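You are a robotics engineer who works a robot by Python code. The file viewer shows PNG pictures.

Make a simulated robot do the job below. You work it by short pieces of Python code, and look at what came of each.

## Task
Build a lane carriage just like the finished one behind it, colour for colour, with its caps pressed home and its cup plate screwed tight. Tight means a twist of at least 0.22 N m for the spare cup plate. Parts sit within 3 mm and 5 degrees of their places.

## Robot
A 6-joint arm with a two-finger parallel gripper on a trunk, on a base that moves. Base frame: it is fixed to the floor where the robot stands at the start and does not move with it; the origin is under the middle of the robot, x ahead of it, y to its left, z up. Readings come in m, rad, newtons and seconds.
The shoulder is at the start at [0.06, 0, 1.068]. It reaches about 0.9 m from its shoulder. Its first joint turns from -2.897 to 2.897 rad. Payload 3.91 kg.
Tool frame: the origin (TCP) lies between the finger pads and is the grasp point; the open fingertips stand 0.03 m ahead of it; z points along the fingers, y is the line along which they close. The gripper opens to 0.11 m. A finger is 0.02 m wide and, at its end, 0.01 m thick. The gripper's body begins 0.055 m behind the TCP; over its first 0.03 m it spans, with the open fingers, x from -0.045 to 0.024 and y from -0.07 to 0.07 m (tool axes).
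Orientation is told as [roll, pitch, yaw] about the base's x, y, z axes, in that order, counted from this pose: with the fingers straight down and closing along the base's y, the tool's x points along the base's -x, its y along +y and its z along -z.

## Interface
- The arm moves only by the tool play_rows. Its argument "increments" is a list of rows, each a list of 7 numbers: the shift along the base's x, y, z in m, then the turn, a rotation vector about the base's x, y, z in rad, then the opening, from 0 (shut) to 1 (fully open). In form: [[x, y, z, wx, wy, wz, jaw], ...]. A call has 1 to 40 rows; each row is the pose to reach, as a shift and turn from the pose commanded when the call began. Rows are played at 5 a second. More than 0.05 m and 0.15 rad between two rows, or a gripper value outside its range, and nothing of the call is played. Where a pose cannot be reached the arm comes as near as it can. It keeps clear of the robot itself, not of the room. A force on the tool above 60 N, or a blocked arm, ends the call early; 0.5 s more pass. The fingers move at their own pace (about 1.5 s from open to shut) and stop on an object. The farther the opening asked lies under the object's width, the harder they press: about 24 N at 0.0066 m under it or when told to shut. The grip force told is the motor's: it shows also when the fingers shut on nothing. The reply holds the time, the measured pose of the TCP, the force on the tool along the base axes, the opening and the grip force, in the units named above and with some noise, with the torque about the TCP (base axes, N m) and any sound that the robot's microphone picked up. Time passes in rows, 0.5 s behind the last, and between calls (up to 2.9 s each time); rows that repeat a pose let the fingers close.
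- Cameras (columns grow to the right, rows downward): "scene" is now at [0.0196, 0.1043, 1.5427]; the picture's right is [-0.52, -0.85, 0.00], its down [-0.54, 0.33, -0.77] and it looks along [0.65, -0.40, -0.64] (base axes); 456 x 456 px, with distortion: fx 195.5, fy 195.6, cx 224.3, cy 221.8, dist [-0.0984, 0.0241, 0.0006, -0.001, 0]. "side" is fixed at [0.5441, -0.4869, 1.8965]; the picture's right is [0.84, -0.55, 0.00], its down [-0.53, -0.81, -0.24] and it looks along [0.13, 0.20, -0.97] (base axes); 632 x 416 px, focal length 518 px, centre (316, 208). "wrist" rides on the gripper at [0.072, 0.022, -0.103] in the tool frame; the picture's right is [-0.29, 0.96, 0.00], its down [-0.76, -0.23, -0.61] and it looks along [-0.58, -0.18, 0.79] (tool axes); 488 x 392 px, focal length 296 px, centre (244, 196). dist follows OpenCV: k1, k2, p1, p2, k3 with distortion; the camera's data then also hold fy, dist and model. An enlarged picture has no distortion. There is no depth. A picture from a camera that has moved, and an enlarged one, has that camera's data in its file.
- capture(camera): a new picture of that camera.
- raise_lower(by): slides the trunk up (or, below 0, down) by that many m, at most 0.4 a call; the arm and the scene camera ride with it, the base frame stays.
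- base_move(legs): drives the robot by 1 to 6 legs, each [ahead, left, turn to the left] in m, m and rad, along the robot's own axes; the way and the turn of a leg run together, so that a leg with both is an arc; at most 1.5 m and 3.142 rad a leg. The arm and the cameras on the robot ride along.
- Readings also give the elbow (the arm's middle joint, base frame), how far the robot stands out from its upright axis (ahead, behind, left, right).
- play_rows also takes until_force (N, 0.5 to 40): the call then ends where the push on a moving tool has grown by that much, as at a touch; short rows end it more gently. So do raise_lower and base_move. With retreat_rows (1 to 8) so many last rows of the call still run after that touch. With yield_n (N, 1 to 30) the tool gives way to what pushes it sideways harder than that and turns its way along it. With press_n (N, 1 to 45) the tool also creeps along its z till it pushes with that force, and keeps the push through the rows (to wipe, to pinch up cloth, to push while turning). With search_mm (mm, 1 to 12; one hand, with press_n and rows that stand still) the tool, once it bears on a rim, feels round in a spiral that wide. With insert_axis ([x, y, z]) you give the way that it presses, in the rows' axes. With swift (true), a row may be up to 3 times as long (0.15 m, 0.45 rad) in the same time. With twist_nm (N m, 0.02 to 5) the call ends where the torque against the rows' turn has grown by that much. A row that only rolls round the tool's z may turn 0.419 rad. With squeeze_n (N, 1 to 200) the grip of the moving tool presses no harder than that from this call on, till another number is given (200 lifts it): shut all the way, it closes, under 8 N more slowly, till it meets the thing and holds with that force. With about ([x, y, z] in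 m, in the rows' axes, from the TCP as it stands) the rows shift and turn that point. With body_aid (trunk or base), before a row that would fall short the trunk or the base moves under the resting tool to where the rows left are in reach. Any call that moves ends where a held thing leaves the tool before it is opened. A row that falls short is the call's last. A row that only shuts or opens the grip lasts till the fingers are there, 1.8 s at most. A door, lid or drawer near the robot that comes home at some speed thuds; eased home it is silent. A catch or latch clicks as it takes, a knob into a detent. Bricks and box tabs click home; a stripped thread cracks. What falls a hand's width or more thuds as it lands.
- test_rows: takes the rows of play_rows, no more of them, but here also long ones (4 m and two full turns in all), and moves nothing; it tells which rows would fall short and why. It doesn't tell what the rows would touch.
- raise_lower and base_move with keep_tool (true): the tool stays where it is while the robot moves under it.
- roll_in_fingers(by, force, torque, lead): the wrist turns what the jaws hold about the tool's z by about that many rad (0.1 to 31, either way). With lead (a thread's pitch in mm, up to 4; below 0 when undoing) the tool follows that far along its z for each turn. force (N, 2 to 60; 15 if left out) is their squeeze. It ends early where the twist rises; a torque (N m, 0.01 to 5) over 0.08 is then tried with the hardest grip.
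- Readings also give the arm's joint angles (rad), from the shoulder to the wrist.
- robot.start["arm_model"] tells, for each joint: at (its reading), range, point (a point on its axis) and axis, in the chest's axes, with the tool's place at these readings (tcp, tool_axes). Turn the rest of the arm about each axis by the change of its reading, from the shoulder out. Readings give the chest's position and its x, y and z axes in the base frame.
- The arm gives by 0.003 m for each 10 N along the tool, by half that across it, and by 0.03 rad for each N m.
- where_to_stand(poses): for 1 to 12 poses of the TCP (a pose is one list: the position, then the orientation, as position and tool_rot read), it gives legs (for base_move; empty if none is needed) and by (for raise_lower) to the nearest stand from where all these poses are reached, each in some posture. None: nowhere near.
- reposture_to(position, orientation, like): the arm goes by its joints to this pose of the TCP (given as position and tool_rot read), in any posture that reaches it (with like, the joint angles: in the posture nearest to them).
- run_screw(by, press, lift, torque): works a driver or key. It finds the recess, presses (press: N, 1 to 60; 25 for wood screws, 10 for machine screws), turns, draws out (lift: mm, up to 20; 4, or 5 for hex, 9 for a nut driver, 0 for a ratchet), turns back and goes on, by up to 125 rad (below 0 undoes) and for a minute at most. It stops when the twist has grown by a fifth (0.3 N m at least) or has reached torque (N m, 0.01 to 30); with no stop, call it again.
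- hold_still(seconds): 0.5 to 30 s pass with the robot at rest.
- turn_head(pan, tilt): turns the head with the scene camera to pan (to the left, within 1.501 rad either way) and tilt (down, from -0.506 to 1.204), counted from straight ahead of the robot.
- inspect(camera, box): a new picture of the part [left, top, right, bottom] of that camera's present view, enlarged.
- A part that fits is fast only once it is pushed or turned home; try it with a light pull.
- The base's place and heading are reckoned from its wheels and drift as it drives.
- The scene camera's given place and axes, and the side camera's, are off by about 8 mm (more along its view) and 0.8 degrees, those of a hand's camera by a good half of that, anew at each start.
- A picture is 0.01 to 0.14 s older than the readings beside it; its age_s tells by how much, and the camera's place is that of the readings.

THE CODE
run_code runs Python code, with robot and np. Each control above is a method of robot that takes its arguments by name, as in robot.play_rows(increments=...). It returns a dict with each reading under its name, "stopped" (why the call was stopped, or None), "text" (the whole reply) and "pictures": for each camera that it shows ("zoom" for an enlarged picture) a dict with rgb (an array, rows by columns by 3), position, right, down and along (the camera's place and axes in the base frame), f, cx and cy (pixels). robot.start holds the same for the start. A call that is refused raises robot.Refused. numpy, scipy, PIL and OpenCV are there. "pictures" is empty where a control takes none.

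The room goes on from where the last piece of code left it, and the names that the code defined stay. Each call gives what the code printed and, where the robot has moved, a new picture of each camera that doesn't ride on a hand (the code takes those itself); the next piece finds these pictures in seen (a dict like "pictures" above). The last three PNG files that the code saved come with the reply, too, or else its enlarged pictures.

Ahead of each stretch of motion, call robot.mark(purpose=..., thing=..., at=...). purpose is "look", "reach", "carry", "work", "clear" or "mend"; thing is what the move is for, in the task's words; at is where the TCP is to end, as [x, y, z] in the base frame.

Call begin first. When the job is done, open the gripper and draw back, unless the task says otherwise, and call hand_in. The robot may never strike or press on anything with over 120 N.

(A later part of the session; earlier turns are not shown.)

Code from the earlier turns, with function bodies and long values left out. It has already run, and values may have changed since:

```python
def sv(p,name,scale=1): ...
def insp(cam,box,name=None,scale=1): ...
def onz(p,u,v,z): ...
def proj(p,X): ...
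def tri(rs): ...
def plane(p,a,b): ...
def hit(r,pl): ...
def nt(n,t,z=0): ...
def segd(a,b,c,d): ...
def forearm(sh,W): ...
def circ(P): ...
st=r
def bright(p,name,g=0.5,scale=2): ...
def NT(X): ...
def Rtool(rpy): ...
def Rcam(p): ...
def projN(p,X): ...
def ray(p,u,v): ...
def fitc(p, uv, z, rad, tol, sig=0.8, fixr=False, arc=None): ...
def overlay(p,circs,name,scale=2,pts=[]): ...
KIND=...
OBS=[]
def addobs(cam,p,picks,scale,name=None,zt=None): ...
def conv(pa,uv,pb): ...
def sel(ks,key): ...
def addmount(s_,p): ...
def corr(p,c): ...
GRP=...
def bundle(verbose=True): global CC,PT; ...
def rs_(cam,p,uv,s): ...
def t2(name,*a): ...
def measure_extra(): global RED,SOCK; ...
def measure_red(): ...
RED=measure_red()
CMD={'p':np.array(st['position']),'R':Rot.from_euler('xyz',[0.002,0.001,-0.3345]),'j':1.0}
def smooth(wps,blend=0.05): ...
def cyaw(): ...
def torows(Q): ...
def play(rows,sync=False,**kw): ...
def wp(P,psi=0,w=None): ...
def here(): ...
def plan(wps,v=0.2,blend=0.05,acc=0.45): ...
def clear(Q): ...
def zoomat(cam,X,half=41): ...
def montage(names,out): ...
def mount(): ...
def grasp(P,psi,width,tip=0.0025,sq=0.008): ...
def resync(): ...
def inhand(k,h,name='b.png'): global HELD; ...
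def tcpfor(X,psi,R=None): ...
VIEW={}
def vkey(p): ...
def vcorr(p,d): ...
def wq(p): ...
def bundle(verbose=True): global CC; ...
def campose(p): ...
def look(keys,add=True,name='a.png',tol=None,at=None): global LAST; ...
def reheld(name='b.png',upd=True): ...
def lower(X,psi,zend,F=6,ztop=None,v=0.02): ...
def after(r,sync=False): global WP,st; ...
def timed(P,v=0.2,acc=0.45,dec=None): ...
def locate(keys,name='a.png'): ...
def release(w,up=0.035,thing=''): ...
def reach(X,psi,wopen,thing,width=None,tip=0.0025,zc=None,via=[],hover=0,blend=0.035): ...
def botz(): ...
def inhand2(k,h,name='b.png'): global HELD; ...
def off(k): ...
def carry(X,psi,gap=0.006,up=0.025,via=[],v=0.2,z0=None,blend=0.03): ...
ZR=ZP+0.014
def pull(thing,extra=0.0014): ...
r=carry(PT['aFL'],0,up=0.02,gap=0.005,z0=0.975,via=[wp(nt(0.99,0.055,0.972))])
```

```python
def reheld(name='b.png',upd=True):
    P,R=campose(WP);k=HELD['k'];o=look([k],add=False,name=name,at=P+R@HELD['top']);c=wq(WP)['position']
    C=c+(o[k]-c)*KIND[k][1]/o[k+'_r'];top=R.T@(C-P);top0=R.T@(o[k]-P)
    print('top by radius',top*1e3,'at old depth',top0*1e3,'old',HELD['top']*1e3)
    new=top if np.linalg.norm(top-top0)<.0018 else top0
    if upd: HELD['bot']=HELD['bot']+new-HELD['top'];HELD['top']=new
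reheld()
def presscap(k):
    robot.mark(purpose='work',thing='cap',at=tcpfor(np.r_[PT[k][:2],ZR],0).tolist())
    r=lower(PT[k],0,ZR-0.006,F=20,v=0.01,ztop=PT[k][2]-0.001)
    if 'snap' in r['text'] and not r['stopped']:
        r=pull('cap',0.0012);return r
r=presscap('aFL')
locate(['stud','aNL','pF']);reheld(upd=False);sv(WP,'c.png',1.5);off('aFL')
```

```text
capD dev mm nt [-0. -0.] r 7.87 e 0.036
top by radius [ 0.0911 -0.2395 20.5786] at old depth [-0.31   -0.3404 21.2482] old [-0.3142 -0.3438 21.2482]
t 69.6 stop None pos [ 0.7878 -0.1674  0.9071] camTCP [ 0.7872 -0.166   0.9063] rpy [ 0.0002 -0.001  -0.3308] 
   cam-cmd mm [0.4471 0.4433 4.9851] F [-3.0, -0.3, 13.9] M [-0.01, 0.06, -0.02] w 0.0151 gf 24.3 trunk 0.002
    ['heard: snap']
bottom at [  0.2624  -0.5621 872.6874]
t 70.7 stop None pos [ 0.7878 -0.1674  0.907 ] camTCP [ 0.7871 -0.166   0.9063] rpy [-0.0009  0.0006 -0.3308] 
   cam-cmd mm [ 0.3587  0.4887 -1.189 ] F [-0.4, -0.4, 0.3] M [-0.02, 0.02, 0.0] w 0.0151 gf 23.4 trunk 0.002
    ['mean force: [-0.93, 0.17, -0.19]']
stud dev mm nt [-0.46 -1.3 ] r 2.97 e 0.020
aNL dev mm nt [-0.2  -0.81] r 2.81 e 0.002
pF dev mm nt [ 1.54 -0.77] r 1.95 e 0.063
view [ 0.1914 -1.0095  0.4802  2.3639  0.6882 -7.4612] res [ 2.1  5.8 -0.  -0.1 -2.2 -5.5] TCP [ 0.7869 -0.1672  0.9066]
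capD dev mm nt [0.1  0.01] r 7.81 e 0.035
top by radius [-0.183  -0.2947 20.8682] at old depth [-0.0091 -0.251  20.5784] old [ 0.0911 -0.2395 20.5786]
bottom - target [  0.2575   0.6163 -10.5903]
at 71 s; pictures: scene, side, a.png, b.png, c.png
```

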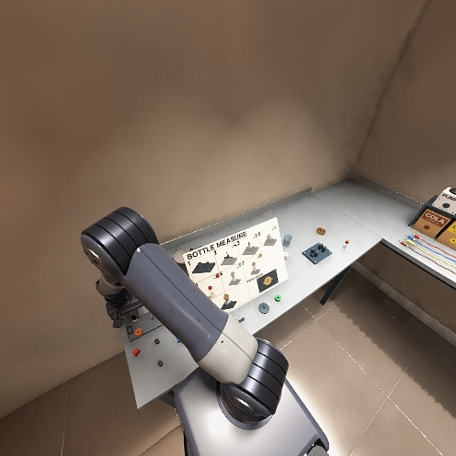

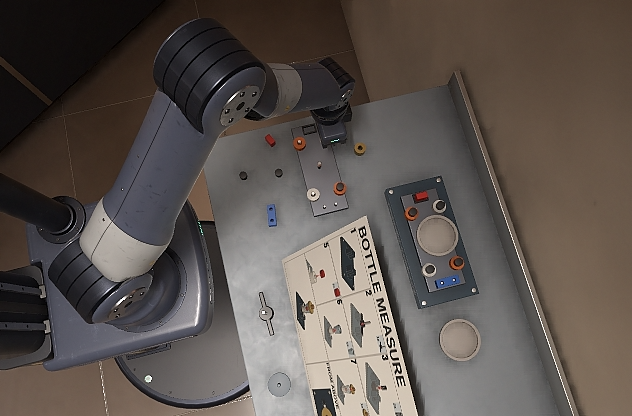

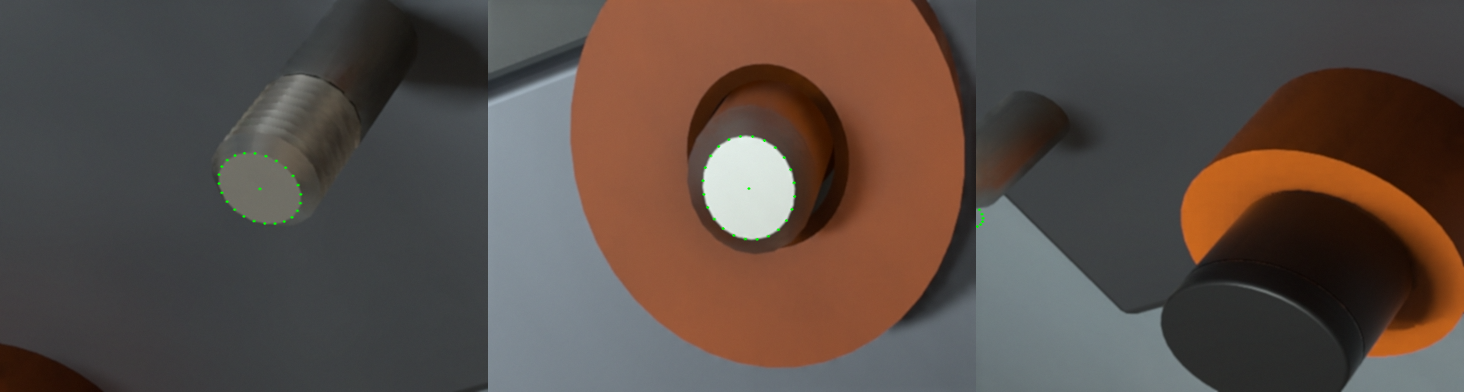

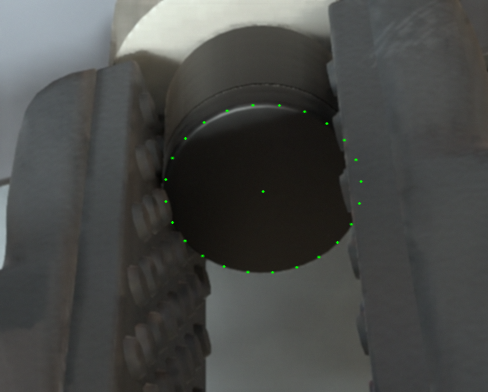

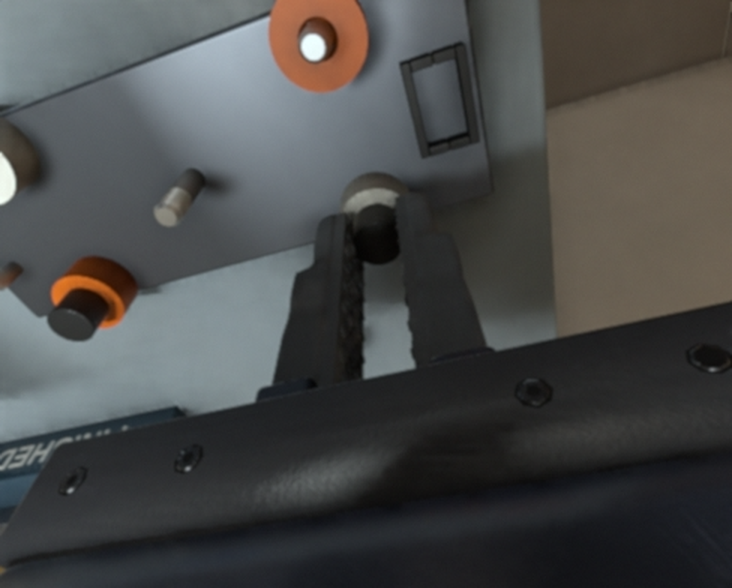

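```python
vk=vkey(WP);OBS[:]=[o for o in OBS if not(o[0]=='w' and vkey(o[1])==vk)];VIEW.pop(vk)
r=play([[0,0,0.0015,0,0,0,0]]*3)
locate(['stud','aNL']);off('aFL')
```

```text
t 71.4 stop None pos [ 0.7878 -0.1674  0.907 ] camTCP [ 0.788  -0.1666  0.907 ] rpy [-0.0001 -0.0011 -0.329 ] 
   cam-cmd mm [ 1.2248 -0.0839 -1.985 ] F [-1.5, -0.1, -3.9] M [0.0, 0.02, 0.01] w 0.0151 gf 23.9 trunk 0.002
    ['mean force: [-1.07, 0.28, -3.72]']
stud dev mm nt [ 0.9  -0.62] r 2.98 e 0.020
aNL dev mm nt [ 0.91 -0.37] r 2.82 e 0.002
view [-0.9898 -0.0022  0.3502 -0.0714  0.2414 -0.4927] res [-0.4 -0.2  0.3  0.1] TCP [ 0.7869 -0.1666  0.9073]
bottom - target [ 0.1984  0.0741 -9.8805]
at 71 s; pictures: scene, side, a.png
```

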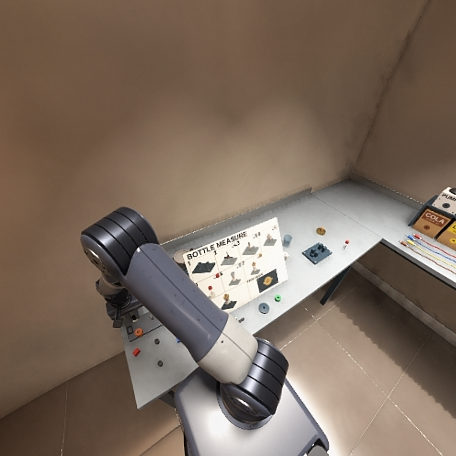

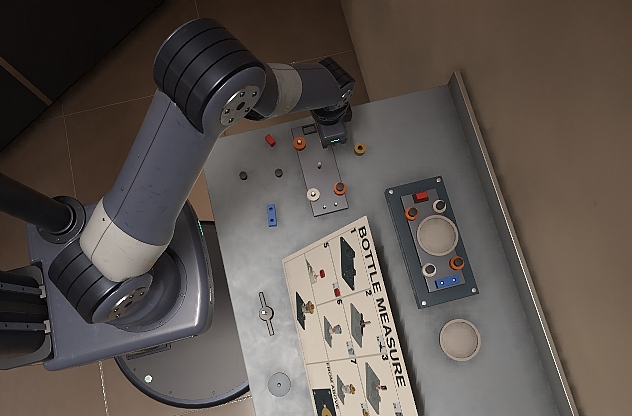

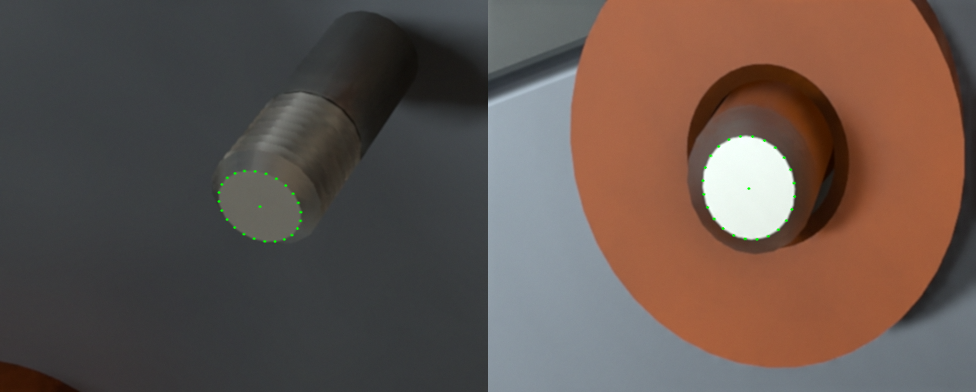

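```python
def pull(thing,extra=None):
    P=campose(WP)[0];dz=(st['wrist_force'][2]+3.5)/2300
    robot.mark(purpose='work',thing=thing,at=(P+[0,0,.0005]).tolist())
    return play([[0,0,float(dz*f),0,0,0,CMD['j']] for f in (.45,.85,1,1,1)])
release(0.032,up=0.028,thing='cap')
r=reach(PT['capA'],0,0.032,'cap',0.008,tip=0.003,blend=0.04)
assert 0.013<r['width']<0.017 and not r['stopped']
inhand('capA',0.013)
robot.mark(purpose='carry',thing='cap',at=tcpfor(PT['aNL'],0).tolist())
r=carry(PT['aNL'],0,up=0.015,gap=0.005,blend=0.025)
locate(['stud','aNR','capB','pF']);reheld();sv(WP,'c.png',1.5);off('aNL')
```

```text
t 73.0 stop None pos [ 0.7893 -0.1688  0.9377] camTCP [ 0.7868 -0.1678  0.9381] rpy [-0.0005  0.0003 -0.3296] 
   cam-cmd mm [-0.1367 -1.184   2.7682] F [-0.2, 0.3, 0.4] M [0.04, 0.07, 0.03] w 0.0321 gf 0.0 trunk 0.002
rows 10 max reach 0.454 forearm axis 0.225 hand axis 0.201 body 0.132
t 76.1 stop None pos [ 0.5988 -0.1376  0.8803] camTCP [ 0.5966 -0.1366  0.8797] rpy [ 0.0001  0.0009 -0.3298] 
   cam-cmd mm [-1.083   1.0364 -0.9676] F [-0.3, 0.8, 1.7] M [0.03, 0.0, -0.02] w 0.0151 gf 24.0 trunk 0.002
    ['mean force: [0.11, 0.55, 1.76]']
capA dev mm nt [-0.38 -0.39] r 7.63 e 0.068
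in hand top [-0.001  -0.0002  0.0192] bot [-0.001  -0.0002  0.0322]
rows 9 max reach 0.413 forearm axis 0.236 hand axis 0.202 body 0.134
t 78.2 stop None pos [ 0.7348 -0.1487  0.921 ] camTCP [ 0.7339 -0.1478  0.9221] rpy [-0.0015 -0.0003 -0.3291] 
   cam-cmd mm [ 1.8954 -0.2273  1.2487] F [-0.4, -0.3, -1.1] M [0.01, -0.01, 0.04] w 0.0151 gf 24.7 trunk 0.002
stud dev mm nt [1.03 0.54] r 3.03 e 0.020
aNR dev mm nt [0.94 1.04] r 2.86 e 0.020
capB dev mm nt [0.43 0.62] r 7.86 e 0.039
pF dev mm nt [1.24 1.13] r 2.04 e 0.025
view [-0.2319  0.2139 -0.8382  0.5455 -0.1894 -1.1729] res [-0.4  0.3  0.1 -0.1  0.6 -0.  -0.2 -0.3] TCP [ 0.7337 -0.1476  0.9212]
capA dev mm nt [-0.01 -0.02] r 7.66 e 0.057
top by radius [-2.6598 -0.6436 21.8914] at old depth [-0.9927 -0.231  19.1821] old [-0.9989 -0.2467 19.1821]
bottom - target [ 1.5546 -0.4861  5.3984]
at 78 s; pictures: scene, side, a.png, b.png, c.png
```

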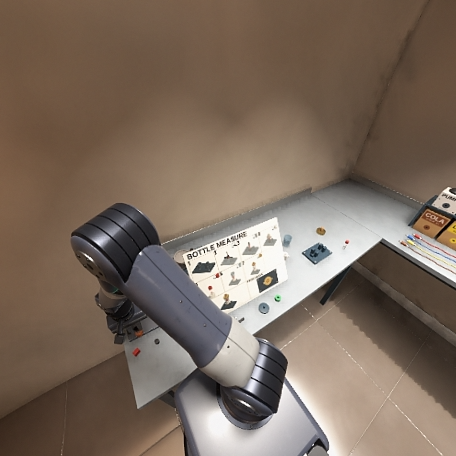

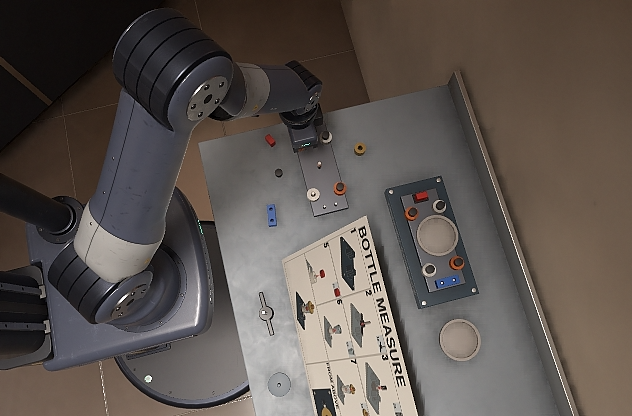

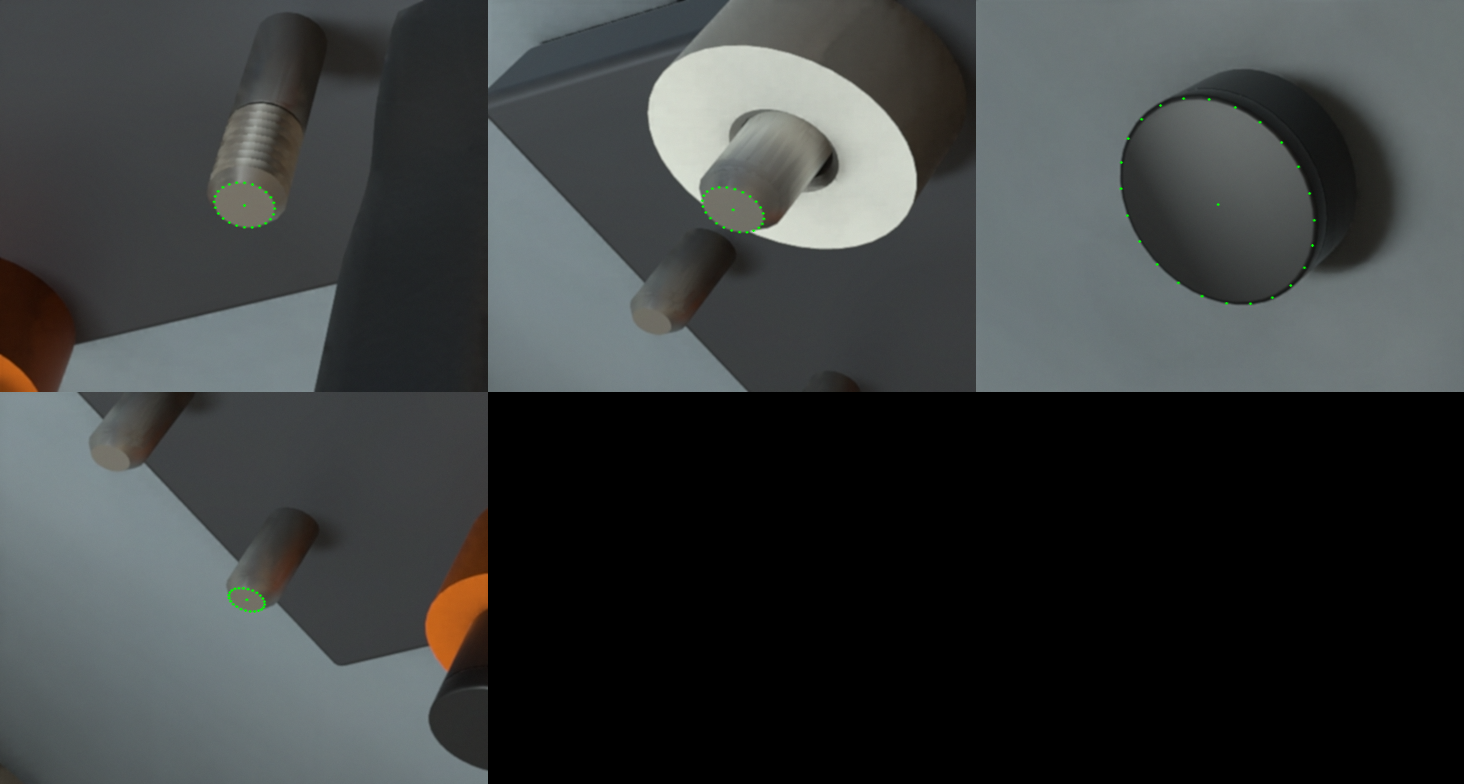

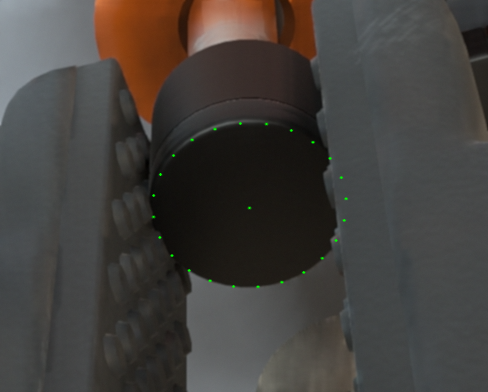

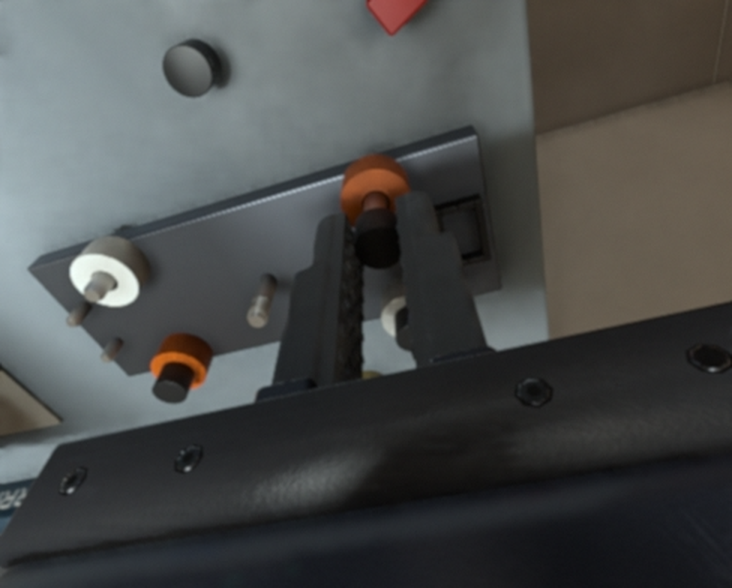

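```python
r=presscap('aNL')
locate(['stud','aNR','capB']);sv(WP,'c.png',1.5);off('aNL')
REDZ=insp('wrist',[215,0,335,96],'b.png',1.5)
```

```text
t 80.9 stop None pos [ 0.7331 -0.1484  0.9069] camTCP [ 0.7318 -0.1476  0.9066] rpy [ 0.0032 -0.0019 -0.331 ] 
   cam-cmd mm [-0.2797 -0.0559  6.6814] F [-0.8, -0.6, 15.6] M [0.02, -0.02, 0.01] w 0.0152 gf 24.2 trunk 0.002
    ['heard: snap']
bottom at [ -0.1947   0.0109 874.3845]
t 81.9 stop None pos [ 0.7317 -0.1481  0.9077] camTCP [ 0.7311 -0.1477  0.9099] rpy [-0.0012 -0.0001 -0.3292] 
   cam-cmd mm [-0.9158 -0.2099  1.7453] F [0.8, 0.2, -0.1] M [-0.01, -0.04, 0.02] w 0.0152 gf 24.0 trunk 0.002
    ['mean force: [1.02, -0.22, -0.43]', 'heard: pop']
stud dev mm nt [1.18 1.51] r 3.05 e 0.018
aNR dev mm nt [0.9 2.5] r 2.90 e 0.021
capB dev mm nt [-0.05  1.47] r 7.91 e 0.041
view [ 0.3922  0.434  -1.5832  0.8511 -0.5776 -0.866 ] res [-0.8  0.3  0.2 -0.4  0.7 -0. ] TCP [ 0.7316 -0.1473  0.9083]
bottom - target [-0.5556 -0.1062 -7.4553]
at 82 s; pictures: scene, side, a.png, c.png, b.png
```

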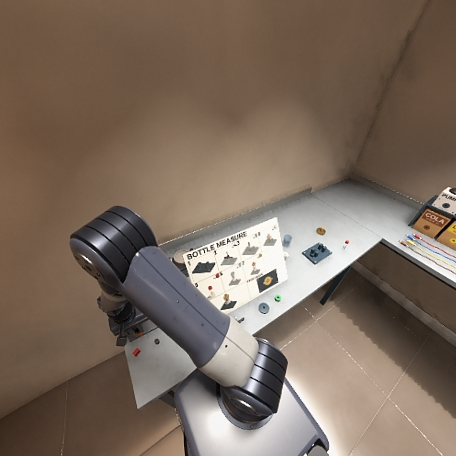

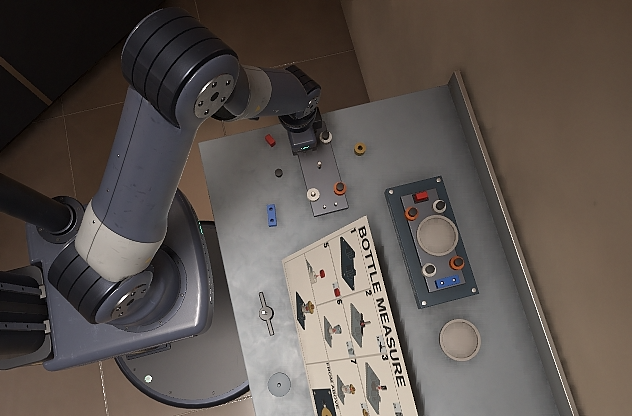

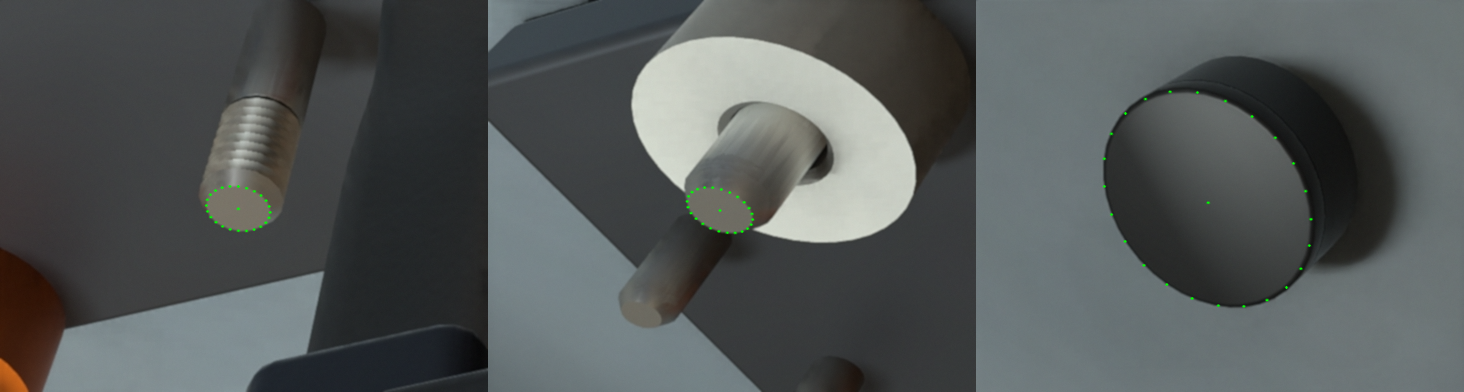

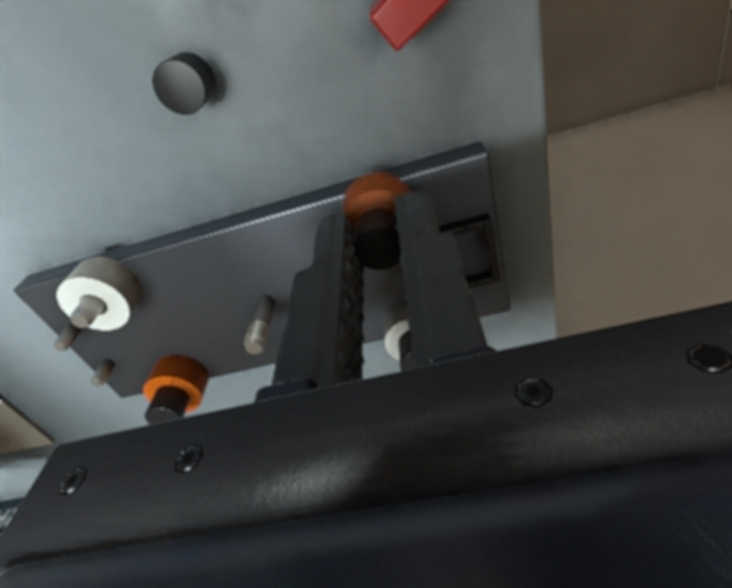

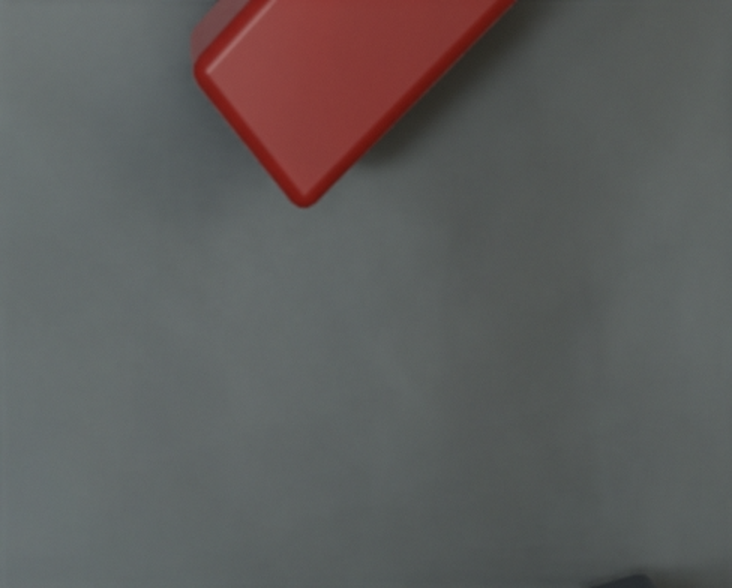

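```python
resync();t=tcpfor(PT['aNL']+[0,0,.006],0)
robot.mark(purpose='mend',thing='cap',at=t.tolist())
r=play(torows(plan([[*CMD['p'][:2],t[2],cyaw(),0]],v=0.04,acc=0.15)))
locate(['stud','aNR','capB','pF']);reheld();off('aNL')
bright(zoomat('w',campose(WP)[0]-[0,0,.028],50),'c.png',0.6,2)
```

```text
t 83.0 stop None pos [ 0.7327 -0.1481  0.921 ] camTCP [ 0.7317 -0.1472  0.9217] rpy [ 0.0001 -0.0001 -0.3304] 
   cam-cmd mm [ 0.1773  0.0785 -0.0962] F [0.7, -0.7, 0.8] M [0.05, 0.0, 0.0] w 0.0152 gf 24.1 trunk 0.002
stud dev mm nt [0.28 0.13] r 3.02 e 0.019
aNR dev mm nt [0.23 0.36] r 2.85 e 0.018
capB dev mm nt [0.08 0.21] r 7.84 e 0.042
pF dev mm nt [0.3  0.33] r 2.05 e 0.036
view [-0.0369  0.0481 -0.2866  0.0945 -0.2162 -0.3463] res [-0.5  0.1  0.3 -0.   0.3 -0.2 -0.1  0.1] TCP [ 0.7317 -0.1472  0.9214]
capA dev mm nt [0.36 0.1 ] r 7.67 e 0.069
top by radius [-2.8357 -0.7022 21.5846] at old depth [-1.3502 -0.3341 19.1821] old [-0.9927 -0.231  19.1821]
bottom - target [-0.0989 -0.1715  5.6265]
at 83 s; pictures: scene, side, a.png, b.png, c.png
```

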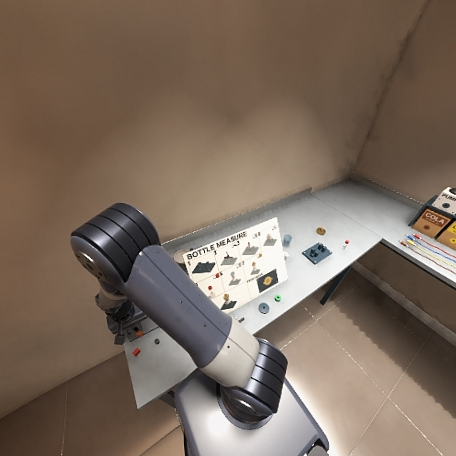

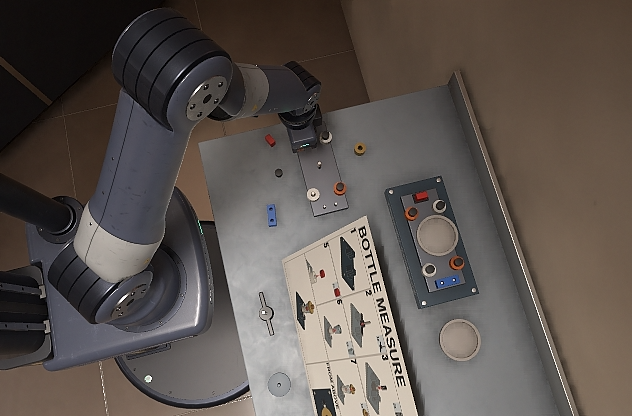

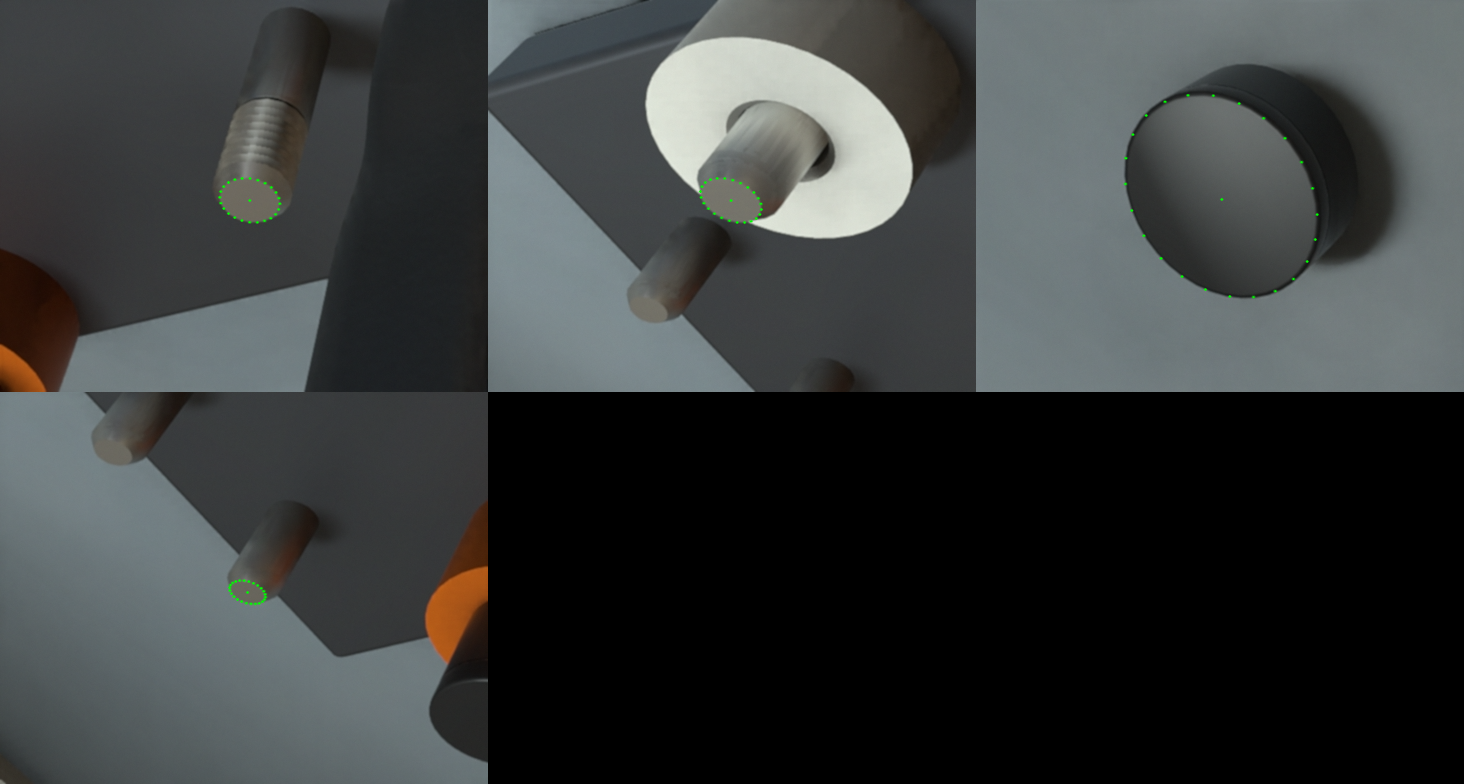

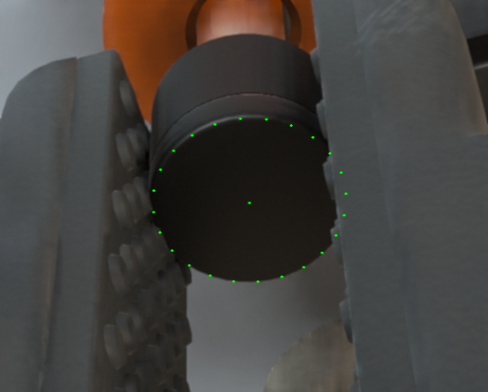

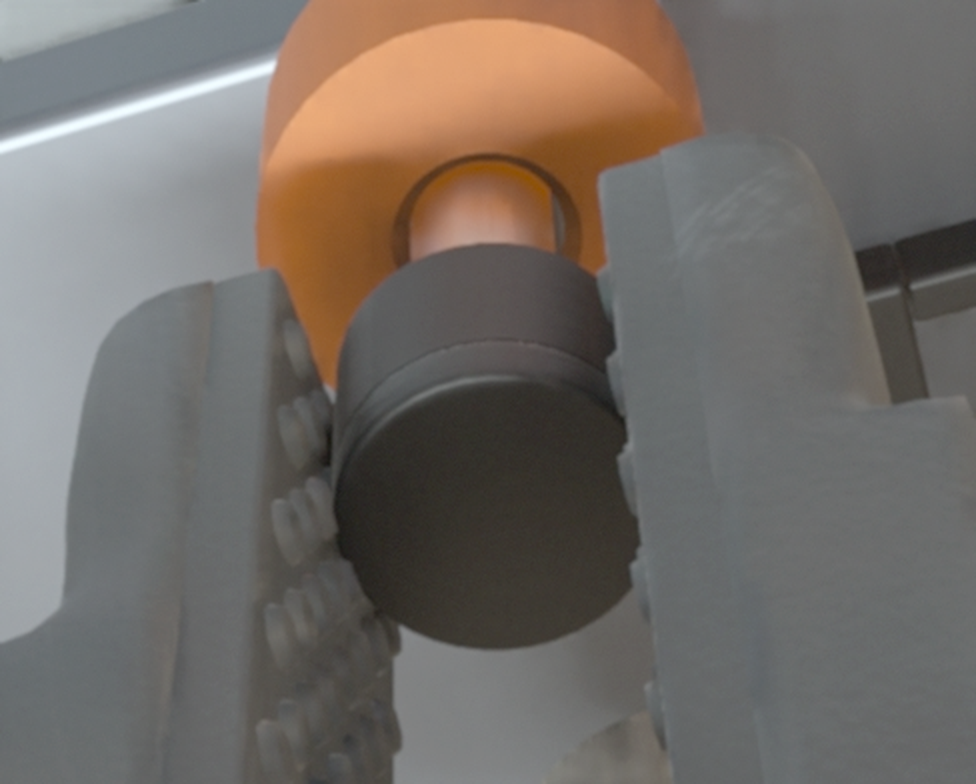

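```python
robot.mark(purpose='work',thing='cap',at=tcpfor(np.r_[PT['aNL'][:2],ZR],0).tolist())
r=lower(PT['aNL'],0,ZR-0.006,F=22,v=0.01,ztop=PT['aNL'][2]-0.001)
locate(['stud','aNR','capB']);off('aNL')
def pull(thing,extra=None):
    P=campose(WP)[0];dz=(st['wrist_force'][2]+3.0)/2500
    robot.mark(purpose='work',thing=thing,at=(P+[0,0,.0005]).tolist());print('dz',dz)
    return play([[0,0,float(dz*f),0,0,0,CMD['j']] for f in (.4,.75,.92,1,1,1)])
if 'snap' in r['text'] and not r['stopped']:
    r=pull('cap');locate(['stud','aNR','capB']);off('aNL')
```

```text
t 85.6 stop None pos [ 0.7338 -0.148   0.9053] camTCP [ 0.731  -0.1478  0.9061] rpy [ 0.0017  0.0008 -0.3288] 
   cam-cmd mm [-0.7777 -0.4566  6.2183] F [-2.7, -1.2, 19.0] M [-0.08, 0.17, -0.03] w 0.0152 gf 24.2 trunk 0.002
    ['heard: snap']
bottom at [ -0.6234   0.6335 873.9185]
stud dev mm nt [-0.75  0.59] r 3.01 e 0.019
aNR dev mm nt [-0.62  0.79] r 2.85 e 0.022
capB dev mm nt [-0.71  0.83] r 7.83 e 0.042
view [ 0.8473  0.42   -0.011   0.3528 -0.7594 -0.5407] res [-0.6  0.5  0.2 -0.2  0.6 -0.2] TCP [ 0.7319 -0.1474  0.9061]
bottom - target [ 0.1116 -0.0766 -9.6822]
dz 0.0088
t 86.9 stop None pos [ 0.7326 -0.1483  0.9088] camTCP [ 0.7307 -0.1483  0.9096] rpy [ 0.0004 -0.0008 -0.3322] 
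   cam-cmd mm [-1.0108 -0.9422  0.9649] F [0.5, -0.3, 0.8] M [-0.01, 0.01, -0.01] w 0.0152 gf 23.4 trunk 0.002
    ['mean force: [0.46, -0.22, -0.15]', 'heard: pop']
stud dev mm nt [0.28 1.7 ] r 3.04 e 0.021
aNR dev mm nt [0.03 2.25] r 2.88 e 0.021
capB dev mm nt [-0.24  1.48] r 7.87 e 0.039
view [ 0.6522  0.8397 -0.7723  0.8142 -0.0658  1.0534] res [-0.3  0.4  1.  -0.  -0.5 -0.5] TCP [ 0.7314 -0.1473  0.9088]
bottom - target [-0.2936  0.0241 -6.9586]
at 87 s; pictures: scene, side, a.png
```

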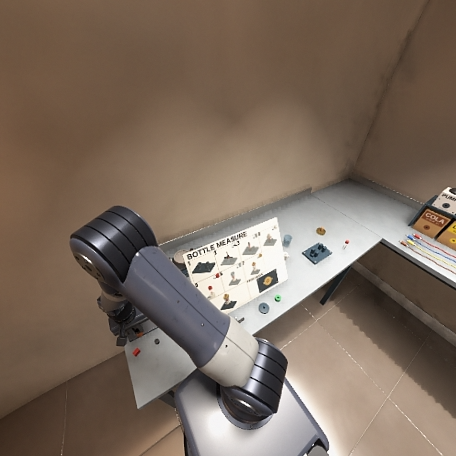

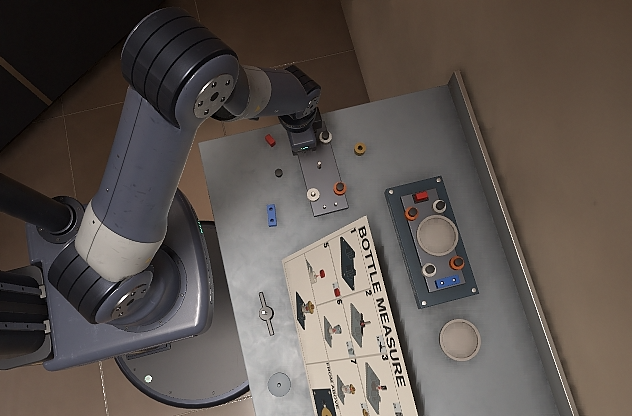

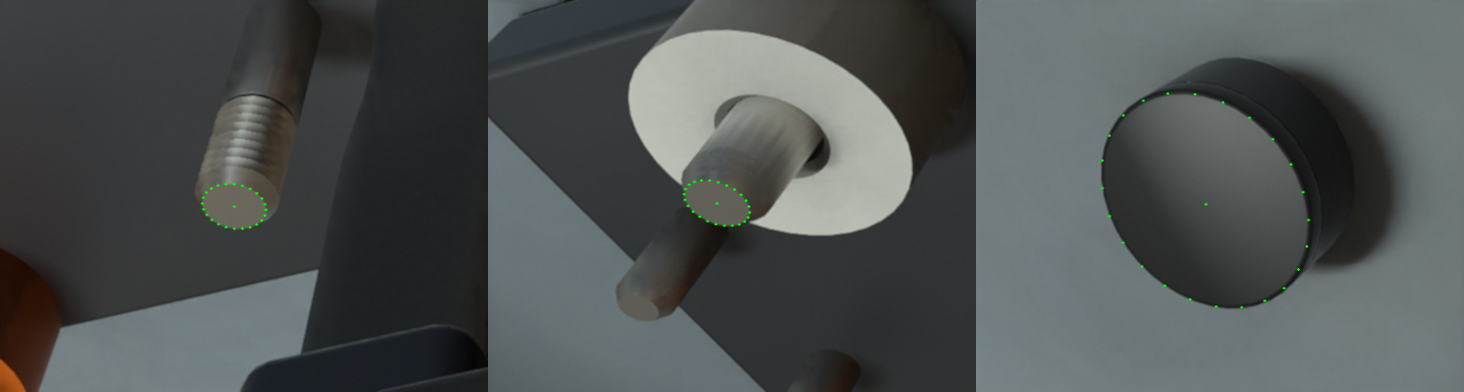

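```python
resync();t=tcpfor(PT['aNL']+[0,0,.005],0)
robot.mark(purpose='mend',thing='cap',at=t.tolist())
r=play(torows(plan([[*CMD['p'][:2],t[2],cyaw(),0]],v=0.04,acc=0.15)))
locate(['stud','aNR','capB','pF']);reheld();off('aNL')
def pull(thing,extra=0.001):
    P=campose(WP)[0];dz=P[2]-CMD['p'][2]+extra
    robot.mark(purpose='work',thing=thing,at=(P+[0,0,.0005]).tolist());print('dz',dz)
    return play([[0,0,float(dz*f),0,0,0,CMD['j']] for f in (.4,.72,.9,1,1,1)])
def presscap(k,refs):
    robot.mark(purpose='work',thing='cap',at=tcpfor(np.r_[PT[k][:2],ZR],0).tolist())
    r=lower(PT[k],0,ZR-0.0055,F=22,v=0.01,ztop=PT[k][2]-0.001)
    locate(refs);off(k)
    if 'snap' in r['text'] and not r['stopped']:
        r=pull('cap');locate(refs);off(k)
    return r
r=presscap('aNL',['stud','aNR','capB'])
```

```text
t 87.8 stop None pos [ 0.733  -0.148   0.9207] camTCP [ 0.7308 -0.1474  0.9212] rpy [ 0.0008  0.0013 -0.3298] 
   cam-cmd mm [-0.5879 -0.1376  0.388 ] F [0.7, -0.1, 0.1] M [0.0, -0.02, -0.01] w 0.0152 gf 23.9 trunk 0.002
stud dev mm nt [-0.13  1.25] r 3.04 e 0.018
aNR dev mm nt [-0.24  1.8 ] r 2.87 e 0.020
capB dev mm nt [-0.64  1.26] r 7.87 e 0.039
pF dev mm nt [0.   1.65] r 2.06 e 0.035
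view [ 0.9423  0.5846 -0.7868  0.2447 -0.5152 -0.6997] res [-0.3  0.3  1.2 -0.3  0.2 -0.1 -0.9  0. ] TCP [ 0.7318 -0.1469  0.9204]
capA dev mm nt [0.02 0.  ] r 7.68 e 0.064
top by radius [-2.8144 -0.6952 21.5248] at old depth [-1.3656 -0.3363 19.1821] old [-1.3502 -0.3341 19.1821]
bottom - target [-0.1079 -0.5013  4.6204]
t 90.2 stop None pos [ 0.733  -0.1486  0.9053] camTCP [ 0.7317 -0.1488  0.9051] rpy [-0.     -0.0014 -0.3313] 
   cam-cmd mm [-0.0373 -1.423   4.7201] F [-1.0, -0.1, 11.7] M [-0.05, 0.1, -0.02] w 0.0152 gf 23.7 trunk 0.002
    ['heard: snap']
bottom at [  0.4993   1.3996 872.9259]
stud dev mm nt [-0.41  0.81] r 2.99 e 0.019
aNR dev mm nt [-0.08  0.69] r 2.83 e 0.021
capB dev mm nt [0.4  0.98] r 7.78 e 0.040
view [-0.018   1.3064  0.8307  0.697  -0.1685  0.7271] res [-0.2  1.1  0.9 -0.3 -0.6 -0.8] TCP [ 0.7317 -0.1474  0.9059]
bottom - target [ 0.0664  0.0196 -9.8859]
dz 0.006530178503415528
t 91.5 stop None pos [ 0.7327 -0.1486  0.9054] camTCP [ 0.7314 -0.1489  0.9051] rpy [ 0.0009 -0.0008 -0.3307] 
   cam-cmd mm [-0.3404 -1.4765 -1.7754] F [1.2, 1.9, -5.2] M [0.03, -0.05, 0.06] w 0.0152 gf 24.2 trunk 0.002
    ['mean force: [1.2, 2.21, -3.75]']
stud dev mm nt [-0.59  0.88] r 2.99 e 0.019
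aNR dev mm nt [-0.17  0.81] r 2.83 e 0.021
capB dev mm nt [0.37 0.94] r 7.78 e 0.040
view [ 0.0187  1.3124  0.9266  0.9786 -0.0318  1.3762] res [ 0.2  1.6  1.4 -0.8 -1.3 -0.8] TCP [ 0.7315 -0.1474  0.906 ]
bottom - target [-0.2056  0.0428 -9.7775]
at 92 s; pictures: scene, side, b.png, a.png
```

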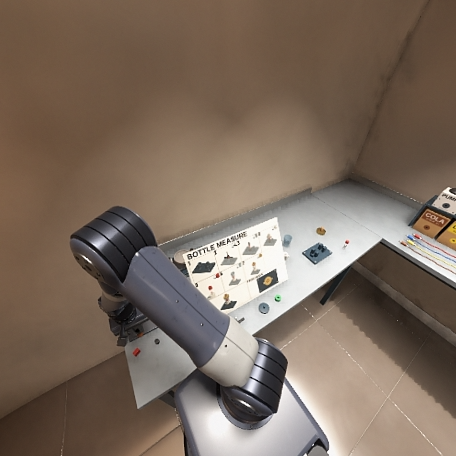

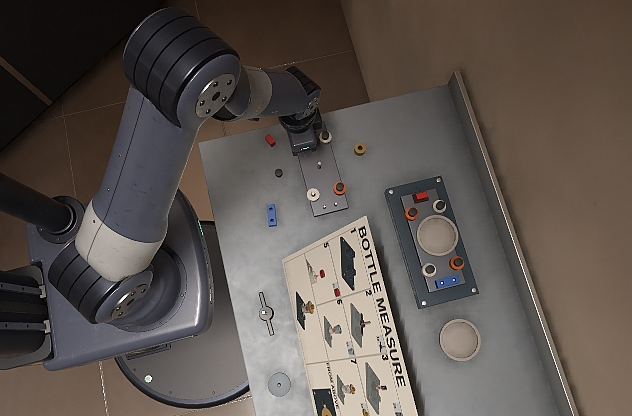

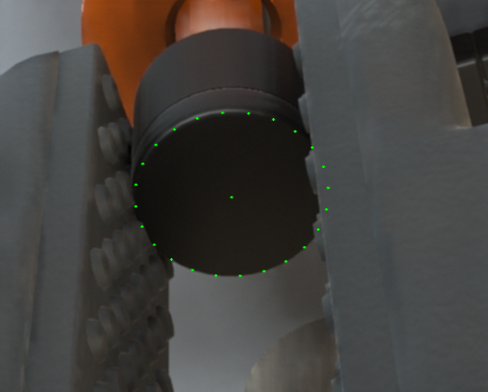

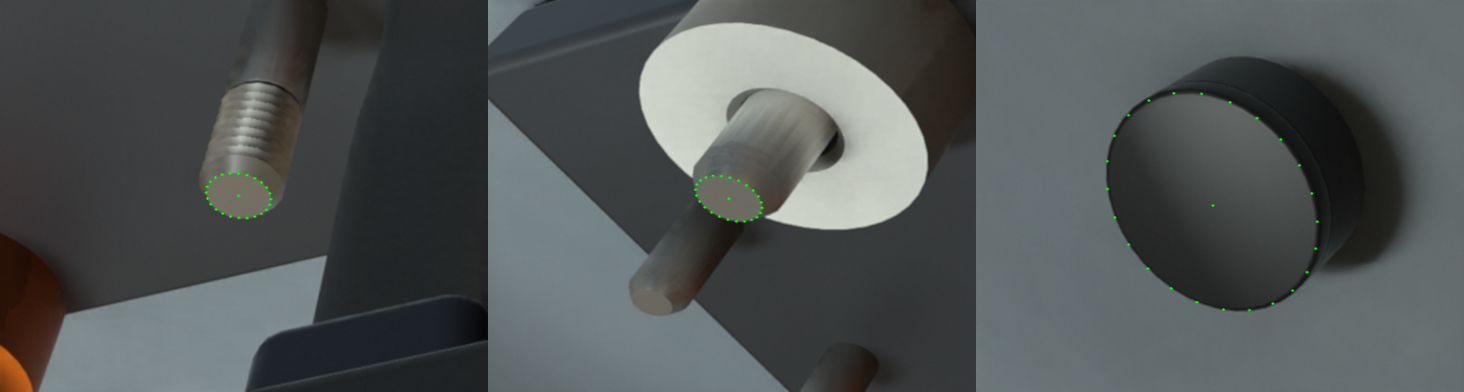

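```python
for k in ['NL','FL','NR','FR']:
    PT['c'+k]=PT['a'+k]+[0,0,.0029];KIND['c'+k]=(.039,.00783);GRP['c'+k]='cc'
release(0.032,up=0.025,thing='cap')
r=reach(PT['capB'],0,0.032,'cap',0.008,tip=0.003,blend=0.025)
assert 0.013<r['width']<0.017 and not r['stopped']
sv(WP,'d.png',1.5);REDZ=zoomat('w',np.mean(RED,0),60);BLUZ=zoomat('w',(PT['bL']+PT['bR'])/2,90)
locate(['bL','aNR']);inhand('capB',0.013)
robot.mark(purpose='carry',thing='cap',at=tcpfor(PT['aNR'],0).tolist())
r=carry(PT['aNR'],0,up=0.015,gap=0.005,blend=0.025)
locate(['stud','pN','cFL']);reheld();sv(WP,'c.png',1.5);off('aNR')
```

```text
t 93.3 stop None pos [ 0.732  -0.1496  0.9328] camTCP [ 0.7305 -0.1482  0.9323] rpy [ 0.0011 -0.0007 -0.3288] 
   cam-cmd mm [-1.0041 -0.8563  1.301 ] F [-0.7, 0.5, -0.2] M [-0.01, 0.0, 0.03] w 0.032 gf 0.0 trunk 0.002
rows 7 max reach 0.404 forearm axis 0.203 hand axis 0.185 body 0.113
t 95.9 stop None pos [ 0.6654 -0.1755  0.8807] camTCP [ 0.6643 -0.1738  0.881 ] rpy [ 0.0036 -0.     -0.3304] 
   cam-cmd mm [ 1.1695 -0.0845  0.3227] F [-0.1, -0.9, 0.1] M [0.0, -0.02, 0.04] w 0.0145 gf 23.9 trunk 0.002
    ['mean force: [-0.09, 0.11, 0.15]']
bL dev mm nt [ 0.6  -0.67] r 4.02 e 0.131
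aNR dev mm nt [-0.    2.73] r 2.77 e 0.111
view [0. 0. 0. 0. 0. 0.] res [] TCP [ 0.6643 -0.1738  0.881 ]
capB dev mm nt [ 0.36 -0.15] r 7.63 e 0.048
in hand top [ 0.0008 -0.0002  0.0205] bot [ 0.0008 -0.0003  0.0335]
rows 8 max reach 0.364 forearm axis 0.128 hand axis 0.116 body 0.044
t 97.9 stop None pos [ 0.6965 -0.258   0.9219] camTCP [ 0.6946 -0.2583  0.9227] rpy [ 0.0011 -0.0006 -0.3305] 
   cam-cmd mm [-1.2158 -0.7354  0.6228] F [0.4, 0.0, -0.8] M [0.02, -0.02, -0.01] w 0.0145 gf 24.3 trunk 0.002
stud dev mm nt [-0.    0.93] r 3.01 e 0.023
pN dev mm nt [-0.14  1.07] r 1.97 e 0.070
cFL dev mm nt [0.39 0.06] r 7.99 e 0.044
view [ 0.9942  0.8798 -0.7722 -1.0641  0.9098 -0.3812] res [ 2.7 -0.2 -0.8  0.4 -1.7 -0.3] TCP [ 0.6955 -0.2576  0.9219]
capB dev mm nt [-0.01  0.02] r 7.65 e 0.062
top by radius [-0.8667 -0.6666 23.2512] at old depth [ 0.7833 -0.2476 20.4726] old [ 0.7726 -0.2259 20.4726]
bottom - target [-0.3274  0.1252  4.8421]
at 98 s; pictures: scene, side, a.png, b.png, c.png
```

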